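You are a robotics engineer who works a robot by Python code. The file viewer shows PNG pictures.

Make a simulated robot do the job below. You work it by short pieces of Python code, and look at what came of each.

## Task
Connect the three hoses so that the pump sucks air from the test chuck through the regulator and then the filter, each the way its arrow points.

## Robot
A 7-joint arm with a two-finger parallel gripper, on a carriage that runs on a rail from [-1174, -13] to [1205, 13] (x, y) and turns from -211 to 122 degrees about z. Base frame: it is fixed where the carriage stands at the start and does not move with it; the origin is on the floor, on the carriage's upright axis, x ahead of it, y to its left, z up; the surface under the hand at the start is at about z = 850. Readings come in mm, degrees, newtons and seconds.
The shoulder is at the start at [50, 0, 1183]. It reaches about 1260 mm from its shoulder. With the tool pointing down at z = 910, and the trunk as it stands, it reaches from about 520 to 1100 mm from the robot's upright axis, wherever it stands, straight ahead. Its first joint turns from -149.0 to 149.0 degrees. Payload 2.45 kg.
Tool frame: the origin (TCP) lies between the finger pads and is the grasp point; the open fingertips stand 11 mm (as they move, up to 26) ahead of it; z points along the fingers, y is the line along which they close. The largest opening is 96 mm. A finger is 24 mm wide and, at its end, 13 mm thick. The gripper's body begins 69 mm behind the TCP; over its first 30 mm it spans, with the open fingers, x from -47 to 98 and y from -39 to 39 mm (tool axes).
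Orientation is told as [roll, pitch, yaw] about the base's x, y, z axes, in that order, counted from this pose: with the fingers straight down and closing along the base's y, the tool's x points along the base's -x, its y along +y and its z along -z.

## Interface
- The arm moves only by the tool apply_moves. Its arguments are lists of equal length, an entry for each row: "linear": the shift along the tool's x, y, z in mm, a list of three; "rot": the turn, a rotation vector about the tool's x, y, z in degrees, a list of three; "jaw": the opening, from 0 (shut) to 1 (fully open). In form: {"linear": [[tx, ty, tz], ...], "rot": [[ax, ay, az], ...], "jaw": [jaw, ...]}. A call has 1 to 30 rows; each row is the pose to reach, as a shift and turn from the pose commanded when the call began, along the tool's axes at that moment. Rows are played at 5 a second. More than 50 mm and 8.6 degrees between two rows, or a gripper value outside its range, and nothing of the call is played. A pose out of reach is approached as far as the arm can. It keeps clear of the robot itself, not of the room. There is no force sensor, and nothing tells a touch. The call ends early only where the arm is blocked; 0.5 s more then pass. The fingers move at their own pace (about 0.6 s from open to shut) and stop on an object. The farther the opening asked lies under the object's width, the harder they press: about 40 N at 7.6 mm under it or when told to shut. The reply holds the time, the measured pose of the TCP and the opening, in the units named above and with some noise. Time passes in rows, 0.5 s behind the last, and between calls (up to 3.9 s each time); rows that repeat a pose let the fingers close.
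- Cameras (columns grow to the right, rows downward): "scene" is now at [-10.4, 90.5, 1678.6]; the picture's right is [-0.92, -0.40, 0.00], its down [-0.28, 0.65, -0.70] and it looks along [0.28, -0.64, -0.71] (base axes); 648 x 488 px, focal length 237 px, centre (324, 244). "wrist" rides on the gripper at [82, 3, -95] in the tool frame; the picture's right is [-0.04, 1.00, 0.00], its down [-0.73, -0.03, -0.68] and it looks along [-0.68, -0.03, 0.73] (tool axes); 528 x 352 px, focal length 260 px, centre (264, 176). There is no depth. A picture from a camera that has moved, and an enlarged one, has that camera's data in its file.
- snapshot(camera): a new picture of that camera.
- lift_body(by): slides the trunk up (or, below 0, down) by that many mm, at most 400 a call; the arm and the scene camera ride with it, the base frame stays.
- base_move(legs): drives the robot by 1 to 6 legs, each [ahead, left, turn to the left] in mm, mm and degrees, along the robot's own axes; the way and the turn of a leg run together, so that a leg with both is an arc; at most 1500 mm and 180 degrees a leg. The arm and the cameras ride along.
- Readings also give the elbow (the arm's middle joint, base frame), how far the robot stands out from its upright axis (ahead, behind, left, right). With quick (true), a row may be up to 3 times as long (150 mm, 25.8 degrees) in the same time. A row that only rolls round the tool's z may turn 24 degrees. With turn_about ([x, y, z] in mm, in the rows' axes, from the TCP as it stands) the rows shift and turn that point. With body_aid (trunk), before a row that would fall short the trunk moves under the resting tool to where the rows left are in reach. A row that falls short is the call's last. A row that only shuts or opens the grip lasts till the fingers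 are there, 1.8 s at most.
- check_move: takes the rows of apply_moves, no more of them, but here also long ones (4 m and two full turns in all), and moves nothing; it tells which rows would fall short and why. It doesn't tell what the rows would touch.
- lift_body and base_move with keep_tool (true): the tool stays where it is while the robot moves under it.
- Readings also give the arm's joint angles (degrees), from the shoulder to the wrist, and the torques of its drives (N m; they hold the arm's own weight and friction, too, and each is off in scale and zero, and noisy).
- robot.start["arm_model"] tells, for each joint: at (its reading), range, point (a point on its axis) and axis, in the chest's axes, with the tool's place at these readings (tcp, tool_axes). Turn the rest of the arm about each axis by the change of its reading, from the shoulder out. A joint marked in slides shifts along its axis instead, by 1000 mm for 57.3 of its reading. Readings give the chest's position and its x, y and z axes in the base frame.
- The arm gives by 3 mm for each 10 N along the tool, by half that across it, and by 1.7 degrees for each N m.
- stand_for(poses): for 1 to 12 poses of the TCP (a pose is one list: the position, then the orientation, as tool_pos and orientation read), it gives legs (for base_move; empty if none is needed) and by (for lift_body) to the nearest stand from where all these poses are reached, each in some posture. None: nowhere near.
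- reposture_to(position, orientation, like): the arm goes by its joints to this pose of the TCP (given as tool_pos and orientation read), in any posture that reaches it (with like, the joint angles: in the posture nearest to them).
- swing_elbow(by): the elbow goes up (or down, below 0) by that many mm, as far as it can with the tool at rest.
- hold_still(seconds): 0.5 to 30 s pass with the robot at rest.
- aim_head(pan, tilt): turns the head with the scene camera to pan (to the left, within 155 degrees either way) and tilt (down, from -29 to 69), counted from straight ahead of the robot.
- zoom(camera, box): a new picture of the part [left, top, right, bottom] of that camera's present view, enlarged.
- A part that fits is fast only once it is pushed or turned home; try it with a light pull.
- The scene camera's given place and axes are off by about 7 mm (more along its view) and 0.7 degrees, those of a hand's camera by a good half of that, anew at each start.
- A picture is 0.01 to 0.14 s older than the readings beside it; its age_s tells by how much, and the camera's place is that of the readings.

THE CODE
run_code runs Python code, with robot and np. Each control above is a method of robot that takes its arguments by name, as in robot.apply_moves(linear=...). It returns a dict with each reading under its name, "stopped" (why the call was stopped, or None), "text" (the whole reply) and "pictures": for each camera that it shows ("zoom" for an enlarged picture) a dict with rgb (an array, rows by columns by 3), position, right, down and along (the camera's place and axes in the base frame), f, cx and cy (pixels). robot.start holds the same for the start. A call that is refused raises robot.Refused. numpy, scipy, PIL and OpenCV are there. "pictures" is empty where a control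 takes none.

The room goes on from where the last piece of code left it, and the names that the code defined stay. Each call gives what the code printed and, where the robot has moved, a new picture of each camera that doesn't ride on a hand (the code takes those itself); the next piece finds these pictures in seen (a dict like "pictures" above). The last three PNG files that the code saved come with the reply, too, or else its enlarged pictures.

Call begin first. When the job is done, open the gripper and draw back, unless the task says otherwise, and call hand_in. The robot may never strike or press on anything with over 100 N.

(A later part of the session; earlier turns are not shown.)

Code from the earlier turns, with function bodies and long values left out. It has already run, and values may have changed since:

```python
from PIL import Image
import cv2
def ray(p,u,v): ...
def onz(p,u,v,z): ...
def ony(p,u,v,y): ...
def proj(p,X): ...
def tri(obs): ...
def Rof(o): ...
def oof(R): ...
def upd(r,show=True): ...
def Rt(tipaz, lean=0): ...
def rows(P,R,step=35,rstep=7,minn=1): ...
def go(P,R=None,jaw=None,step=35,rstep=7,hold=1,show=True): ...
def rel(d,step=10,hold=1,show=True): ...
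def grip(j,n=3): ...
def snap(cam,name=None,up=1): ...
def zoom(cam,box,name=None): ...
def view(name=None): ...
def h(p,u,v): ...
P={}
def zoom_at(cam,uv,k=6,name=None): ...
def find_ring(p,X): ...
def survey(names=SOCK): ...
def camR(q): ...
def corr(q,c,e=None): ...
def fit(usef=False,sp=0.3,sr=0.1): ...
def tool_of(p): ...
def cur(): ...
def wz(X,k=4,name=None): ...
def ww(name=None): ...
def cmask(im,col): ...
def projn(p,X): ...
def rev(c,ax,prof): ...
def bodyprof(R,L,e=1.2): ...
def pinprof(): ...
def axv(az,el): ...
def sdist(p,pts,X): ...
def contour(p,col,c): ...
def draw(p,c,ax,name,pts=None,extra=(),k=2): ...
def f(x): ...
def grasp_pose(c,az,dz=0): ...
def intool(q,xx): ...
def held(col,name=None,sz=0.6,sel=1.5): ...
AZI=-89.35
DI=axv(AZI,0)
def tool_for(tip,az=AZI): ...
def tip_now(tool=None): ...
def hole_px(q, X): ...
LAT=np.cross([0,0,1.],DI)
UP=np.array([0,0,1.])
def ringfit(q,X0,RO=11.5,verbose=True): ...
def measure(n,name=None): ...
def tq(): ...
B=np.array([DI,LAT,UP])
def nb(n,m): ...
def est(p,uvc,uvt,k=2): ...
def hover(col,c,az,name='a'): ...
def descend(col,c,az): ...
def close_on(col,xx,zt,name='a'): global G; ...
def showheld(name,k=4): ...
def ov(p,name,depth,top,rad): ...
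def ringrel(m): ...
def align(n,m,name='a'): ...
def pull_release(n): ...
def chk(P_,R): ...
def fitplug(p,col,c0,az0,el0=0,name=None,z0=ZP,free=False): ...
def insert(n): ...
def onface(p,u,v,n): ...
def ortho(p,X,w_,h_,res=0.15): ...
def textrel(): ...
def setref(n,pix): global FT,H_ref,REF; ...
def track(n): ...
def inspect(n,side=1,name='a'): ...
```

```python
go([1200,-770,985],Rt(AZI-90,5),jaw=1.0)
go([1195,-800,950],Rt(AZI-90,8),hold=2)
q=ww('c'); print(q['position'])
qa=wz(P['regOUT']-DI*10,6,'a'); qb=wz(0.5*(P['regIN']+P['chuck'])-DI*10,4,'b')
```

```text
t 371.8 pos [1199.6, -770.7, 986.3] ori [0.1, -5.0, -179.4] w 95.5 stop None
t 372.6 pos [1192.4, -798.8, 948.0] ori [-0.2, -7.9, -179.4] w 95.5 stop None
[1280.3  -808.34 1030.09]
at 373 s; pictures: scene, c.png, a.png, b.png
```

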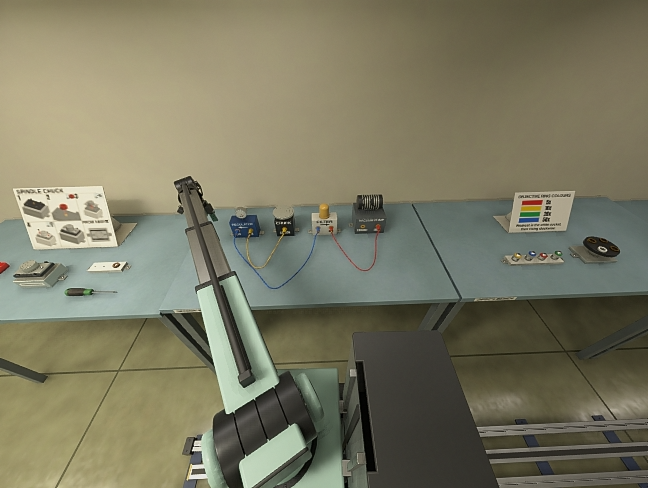

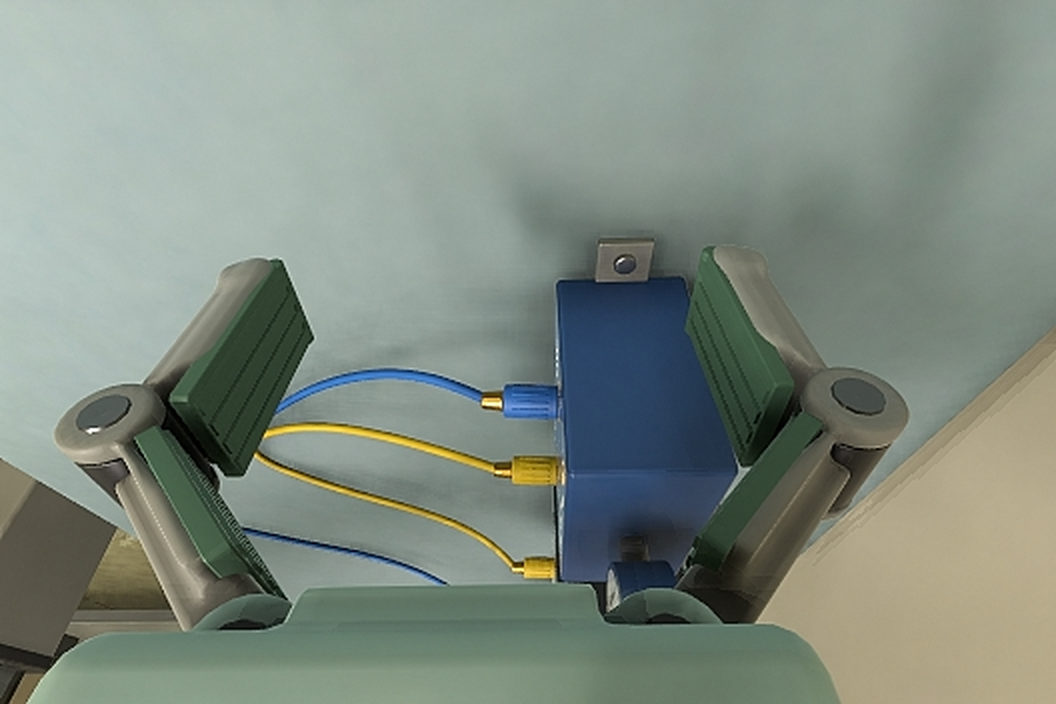

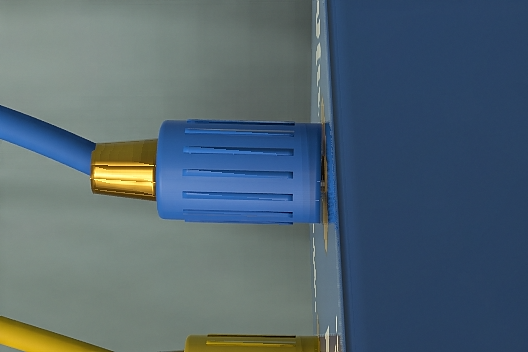

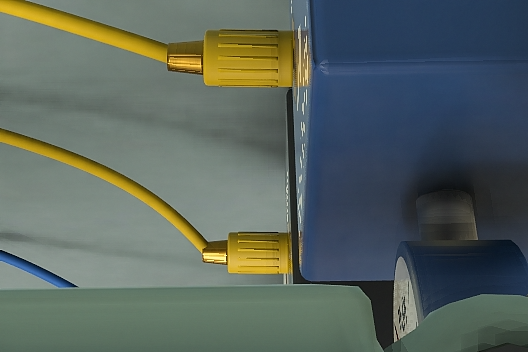

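```python
go([1200,-805,975],Rt(AZI-90,22),hold=2)
q=ww('c'); print(q['position'], (q['position']-P['regOUT'])@DI)
tiles=[]
for n in ['regOUT','regIN','chuck','fIN','fOUT','inlet']:
    p=wz(P[n]-DI*8,6); u,v=proj(p,P[n]-DI*8); sc=p['f']/((P[n]-p['position'])@p['along'])
    tiles.append(cv2.getRectSubPix(p['rgb'],(int(44*sc),int(30*sc)),(float(u),float(v))))
tiles=[cv2.resize(t_,(440,300),interpolation=cv2.INTER_CUBIC) for t_ in tiles]
Image.fromarray(np.vstack([np.hstack(tiles[:3]),np.hstack(tiles[3:])])).save('a.png')
```

```text
t 373.8 pos [1200.6, -804.2, 974.0] ori [0.1, -22.0, -179.5] w 95.5 stop None
[1306.6  -812.65 1033.94] -4.305521480755781
at 374 s; pictures: scene, c.png, a.png
```

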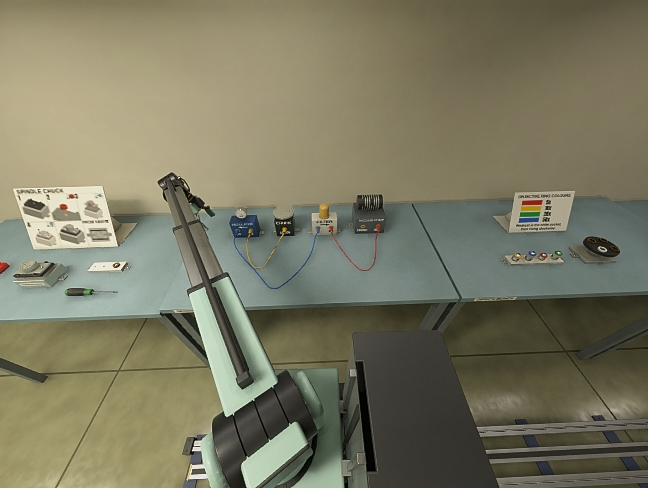

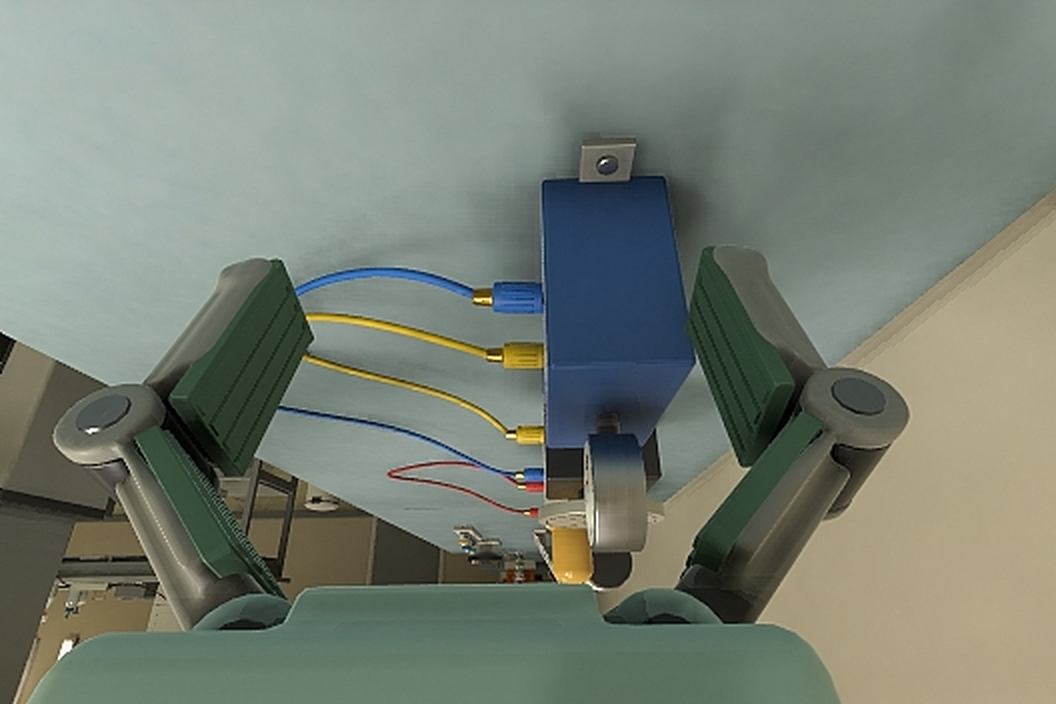

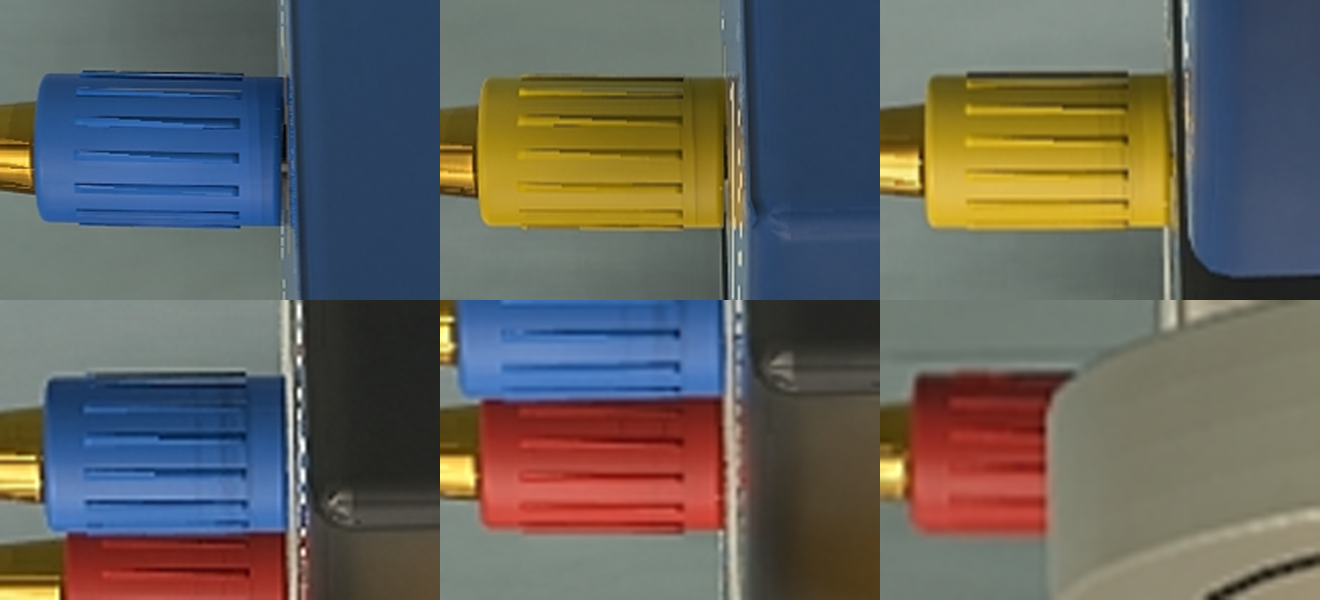

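```python
go([1190,-740,1000],Rt(AZI-70,15),jaw=30/96)
T,R=tool_for(P['regOUT']+DI*8.5+UP*0.5)
go(T-R[:,2]*60-DI*10,R,hold=1)
go(T-R[:,2]*22,R,step=10,hold=2)
q=ww('b')
go(T-R[:,2]*4,R,step=5,hold=2); e,t=track('regOUT')
d=e-np.array([-7.0,0,-1.0]); rel(B.T@d,step=2,hold=2); e,t=track('regOUT')
showheld('a');
```

```text
t 375.1 pos [1188.6, -739.3, 999.9] ori [0.1, -15.2, -159.1] w 29.5 stop None
t 377.6 pos [1086.6, -775.2, 978.4] ori [0.0, -14.8, -89.1] w 29.5 stop None
t 379.1 pos [1087.3, -790.4, 941.9] ori [-0.2, -15.3, -89.3] w 29.5 stop None
t 380.4 pos [1086.1, -798.7, 924.2] ori [0.3, -15.4, -89.4] w 29.5 stop None
      sc [0.9, 1.0]   e [-7.56  1.26 -4.73] j6 0.14 j1,j2,j3,j5 0.29 37.13 -2.33 -0.12 ori [0.3, -15.4, -89.4]
t 381.3 pos [1088.0, -797.8, 919.2] ori [0.3, -15.4, -89.4] w 29.5 stop None
      sc [0.9, 0.98]   e [-7.48 -0.22 -0.3 ] j6 0.11 j1,j2,j3,j5 -0.54 37.35 -2.37 -0.11 ori [0.3, -15.4, -89.4]
at 381 s; pictures: scene, b.png, a.png
```

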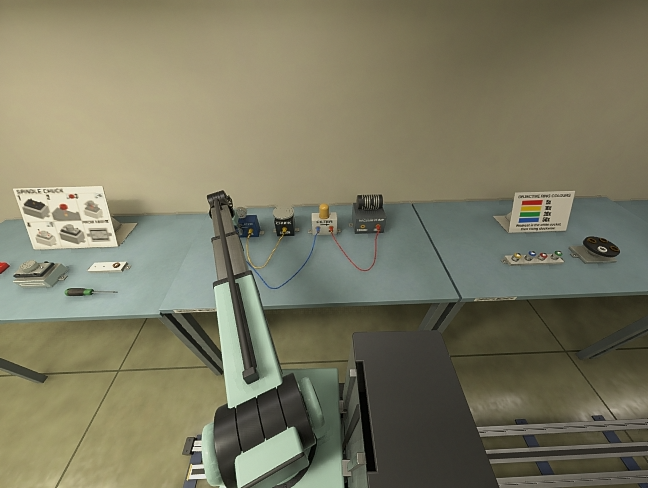

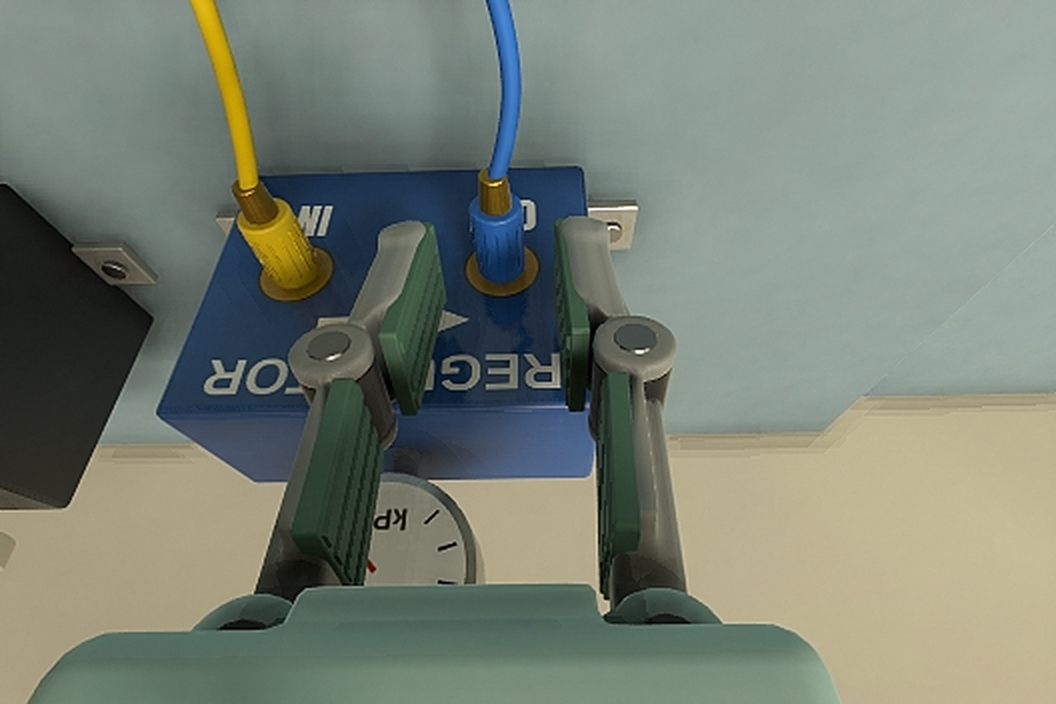

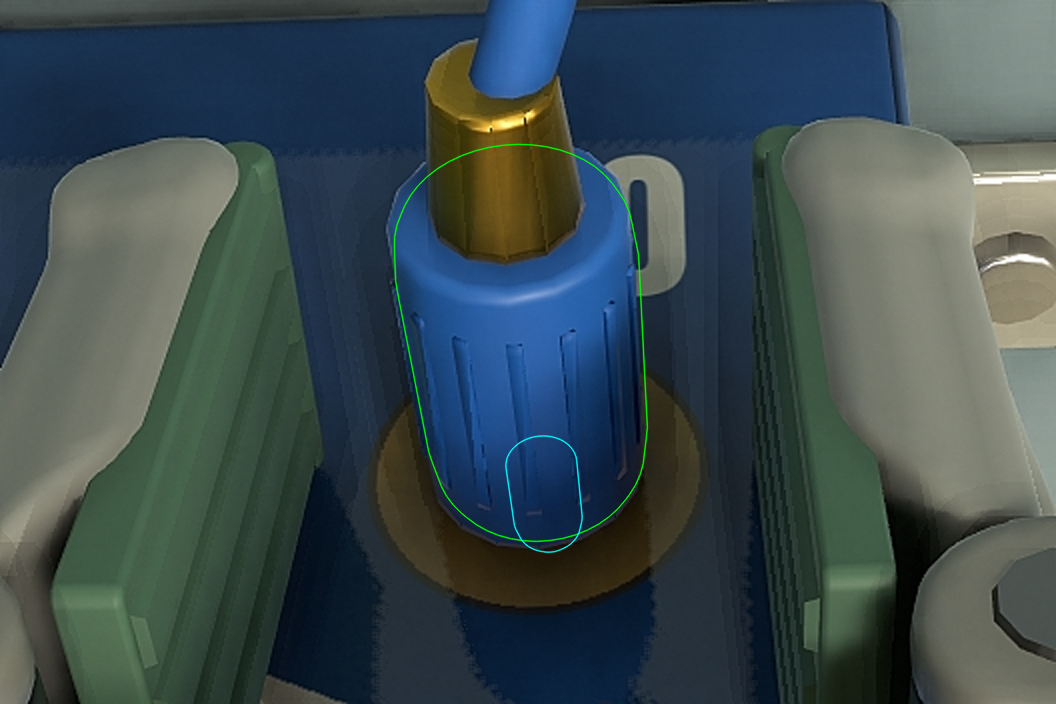

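```python
rel([0,0,-1],hold=1,show=False); grip(0.2,2); grip(0,4); e,t=track('regOUT')
for i in range(6):
    rel(DI*2,step=1,hold=2,show=False); e,t=track('regOUT')
    if t>3.1: break
showheld('b')
rel(-DI*max(0,(t-0.9)/0.36),step=1.5,hold=2,show=False); e,t=track('regOUT')
grip(30/96,4); tp,tR=cur(); rel(-tR[:,2]*60,step=8,hold=1)
go([1190,-745,1000],Rt(AZI-70,15),jaw=1.0)
go([1200,-805,975],Rt(AZI-90,22),hold=2)
tiles=[]
for n in ['regOUT','regIN','chuck','fIN','fOUT','inlet']:
    p=wz(P[n]-DI*8,6); u,v=proj(p,P[n]-DI*8); sc=p['f']/((P[n]-p['position'])@p['along'])
    tiles.append(cv2.getRectSubPix(p['rgb'],(int(44*sc),int(30*sc)),(float(u),float(v))))
tiles=[cv2.resize(t_,(440,300),interpolation=cv2.INTER_CUBIC) for t_ in tiles]
Image.fromarray(np.vstack([np.hstack(tiles[:3]),np.hstack(tiles[3:])])).save('a.png')
```

```text
t 382.6 pos [1087.1, -797.2, 919.4] ori [0.3, -15.4, -89.4] w 18.7 stop None
t 384.2 pos [1087.0, -797.2, 919.4] ori [0.3, -15.4, -89.4] w 14.5 stop None
      sc [0.94, 0.98]   e [-6.65 -0.09  0.64] j6 0.21 j1,j2,j3,j5 -0.65 38.0 -2.59 0.01 ori [0.3, -15.4, -89.4]
      sc [0.94, 0.99]   e [-6.54 -0.1   0.57] j6 0.93 j1,j2,j3,j5 0.98 42.4 1.22 -0.62 ori [0.4, -14.9, -89.3]
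      sc [0.94, 0.98]   e [-6.51 -0.16  0.66] j6 1.65 j1,j2,j3,j5 0.46 44.55 3.75 -0.79 ori [0.3, -14.7, -89.5]
      sc [0.94, 0.98]   e [-6.61 -0.19  0.72] j6 2.02 j1,j2,j3,j5 2.95 42.81 5.11 -1.24 ori [0.1, -14.5, -89.5]
      sc [0.93, 0.98]   e [-6.95 -0.16  0.69] j6 2.87 j1,j2,j3,j5 3.03 45.7 9.55 -1.7 ori [0.1, -14.2, -89.4]
      sc [0.91, 0.98]   e [-6.49 -0.3   0.59] j6 3.71 j1,j2,j3,j5 4.4 50.12 11.9 -1.94 ori [0.0, -13.9, -89.5]
      sc [0.94, 0.99]   e [-6.84 -0.17  0.61] j6 1.37 j1,j2,j3,j5 -0.09 43.08 1.3 -0.51 ori [0.1, -14.6, -89.5]
t 391.9 pos [1089.2, -800.9, 920.9] ori [0.1, -15.1, -89.5] w 29.2 stop None
t 394.0 pos [1088.8, -783.9, 977.2] ori [0.1, -15.1, -89.5] w 29.2 stop None
t 396.6 pos [1187.8, -743.6, 1000.6] ori [0.1, -15.0, -159.5] w 95.8 stop None
t 397.9 pos [1196.0, -803.3, 974.6] ori [-0.1, -21.8, -179.4] w 95.8 stop None
at 398 s; pictures: scene, b.png, a.png
```

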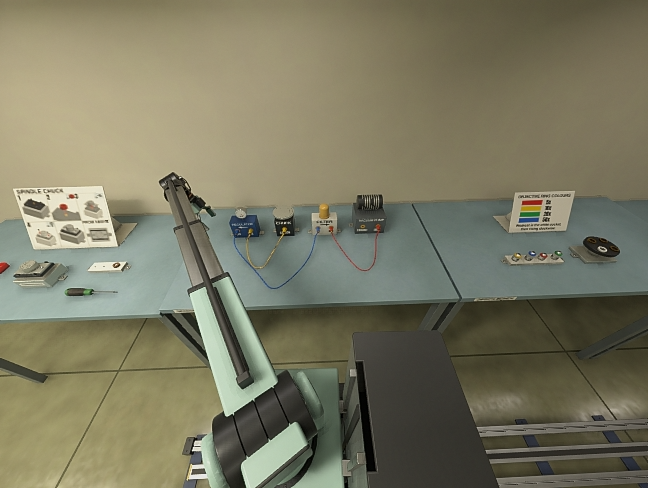

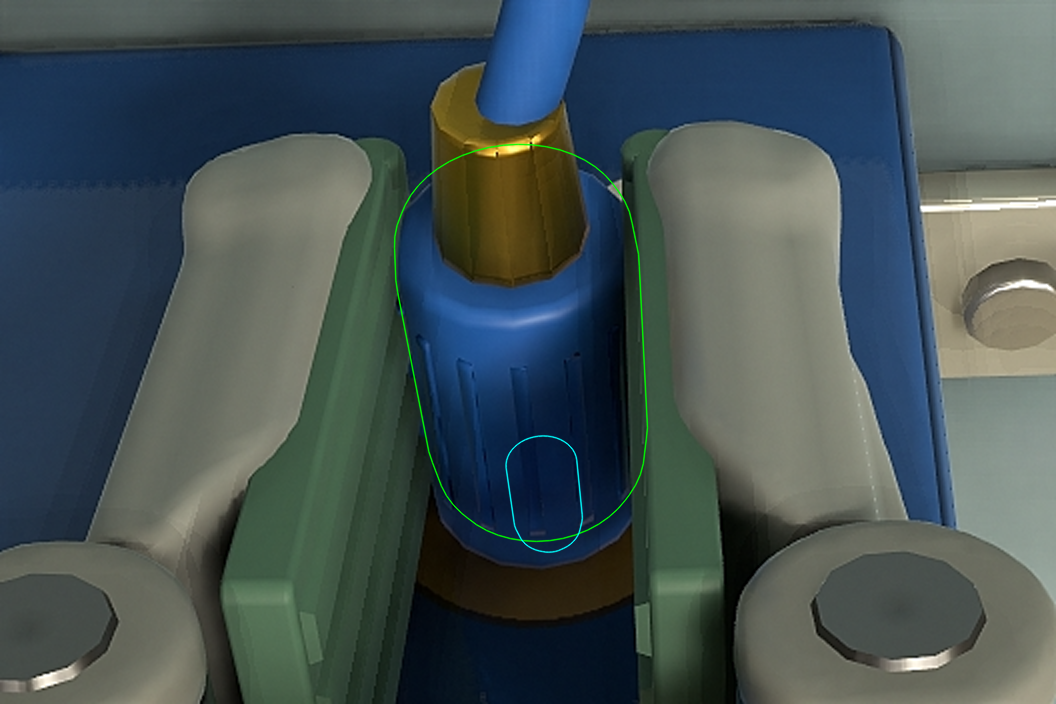

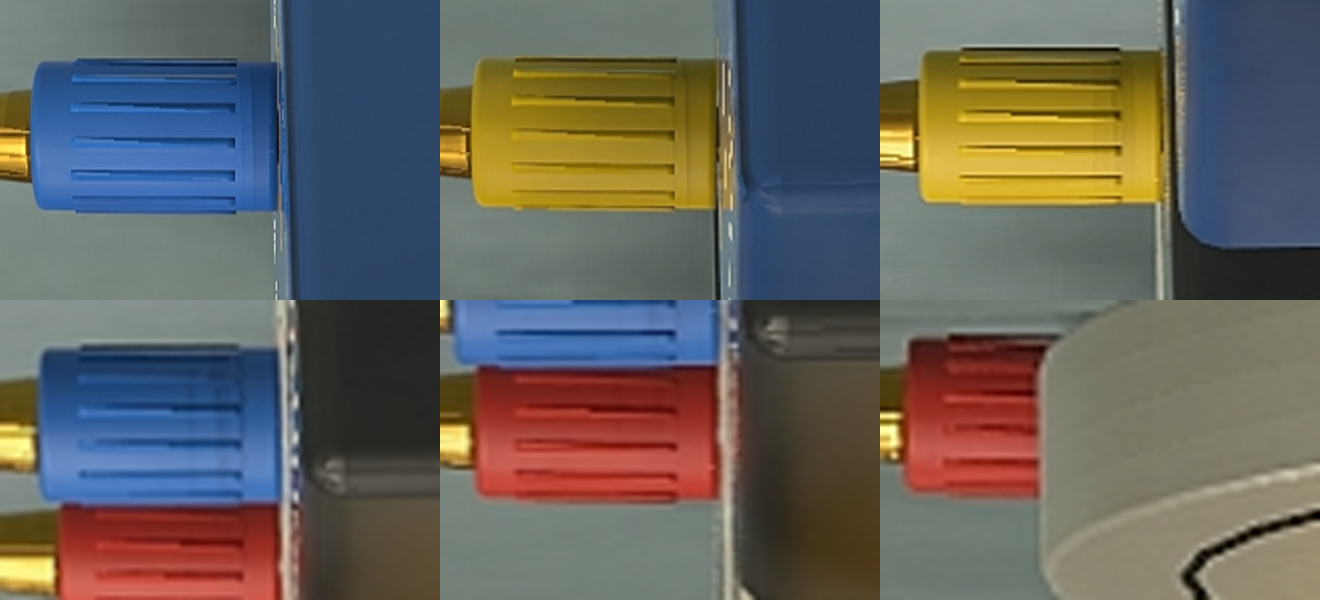

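```python
go([1200,-720,1080],Rt(-150,10),jaw=1.0)
go([1180,-560,1160],Rt(-90,0),hold=2)
upd(robot.hold_still(seconds=5))
zoom('scene',[222,180,402,315],'a'); zoom('scene',[222,190,312,257],'b'); zoom('scene',[302,187,398,259],'c');
```

```text
t 399.5 pos [1201.9, -721.0, 1080.3] ori [-0.1, -10.1, -149.8] w 95.8 stop None
t 401.8 pos [1179.3, -560.5, 1158.4] ori [-0.3, -0.4, -89.9] w 95.8 stop None
t 406.8 pos [1179.1, -560.5, 1158.5] ori [-0.3, -0.3, -90.0] w 95.8 stop None
at 407 s; pictures: scene, a.png, b.png, c.png
```

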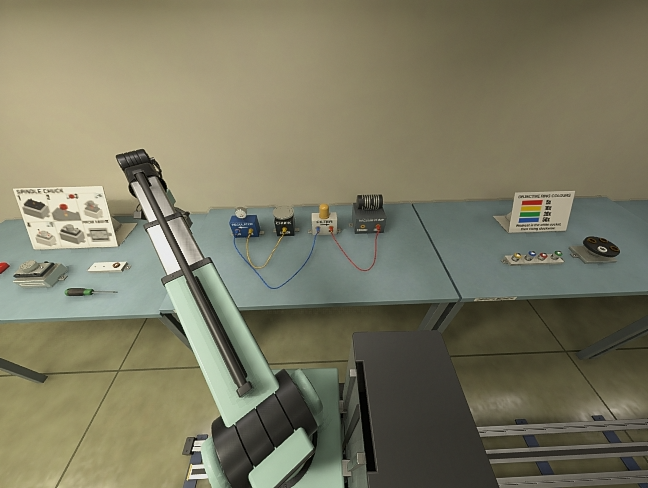

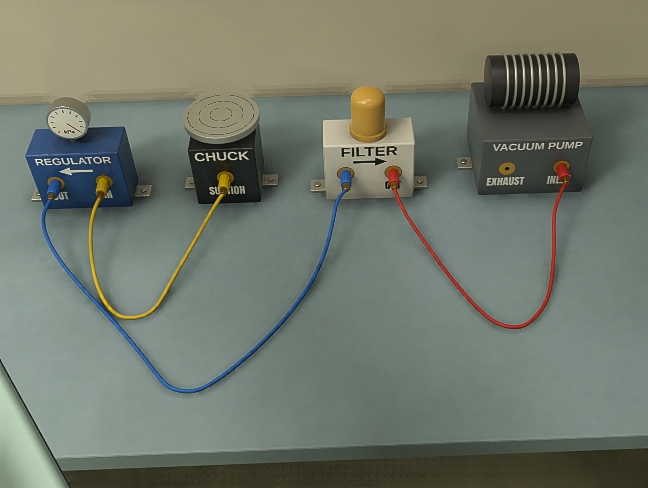

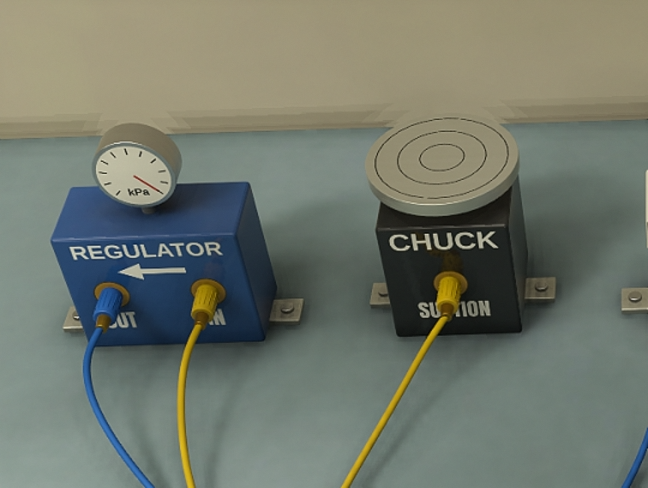

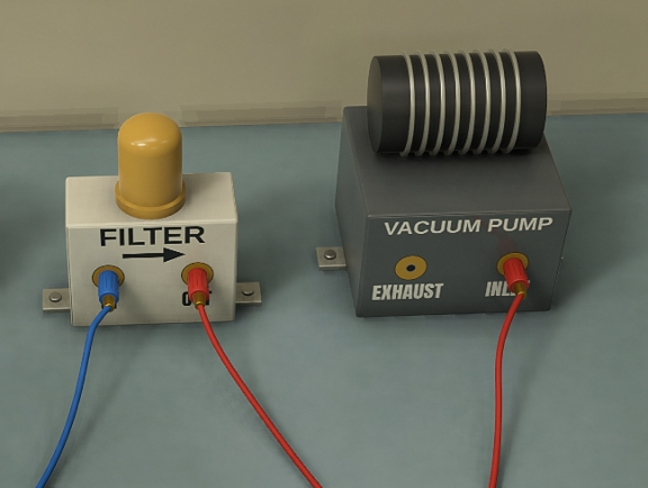

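Request:
hand_in()

```text
Handed in.
```

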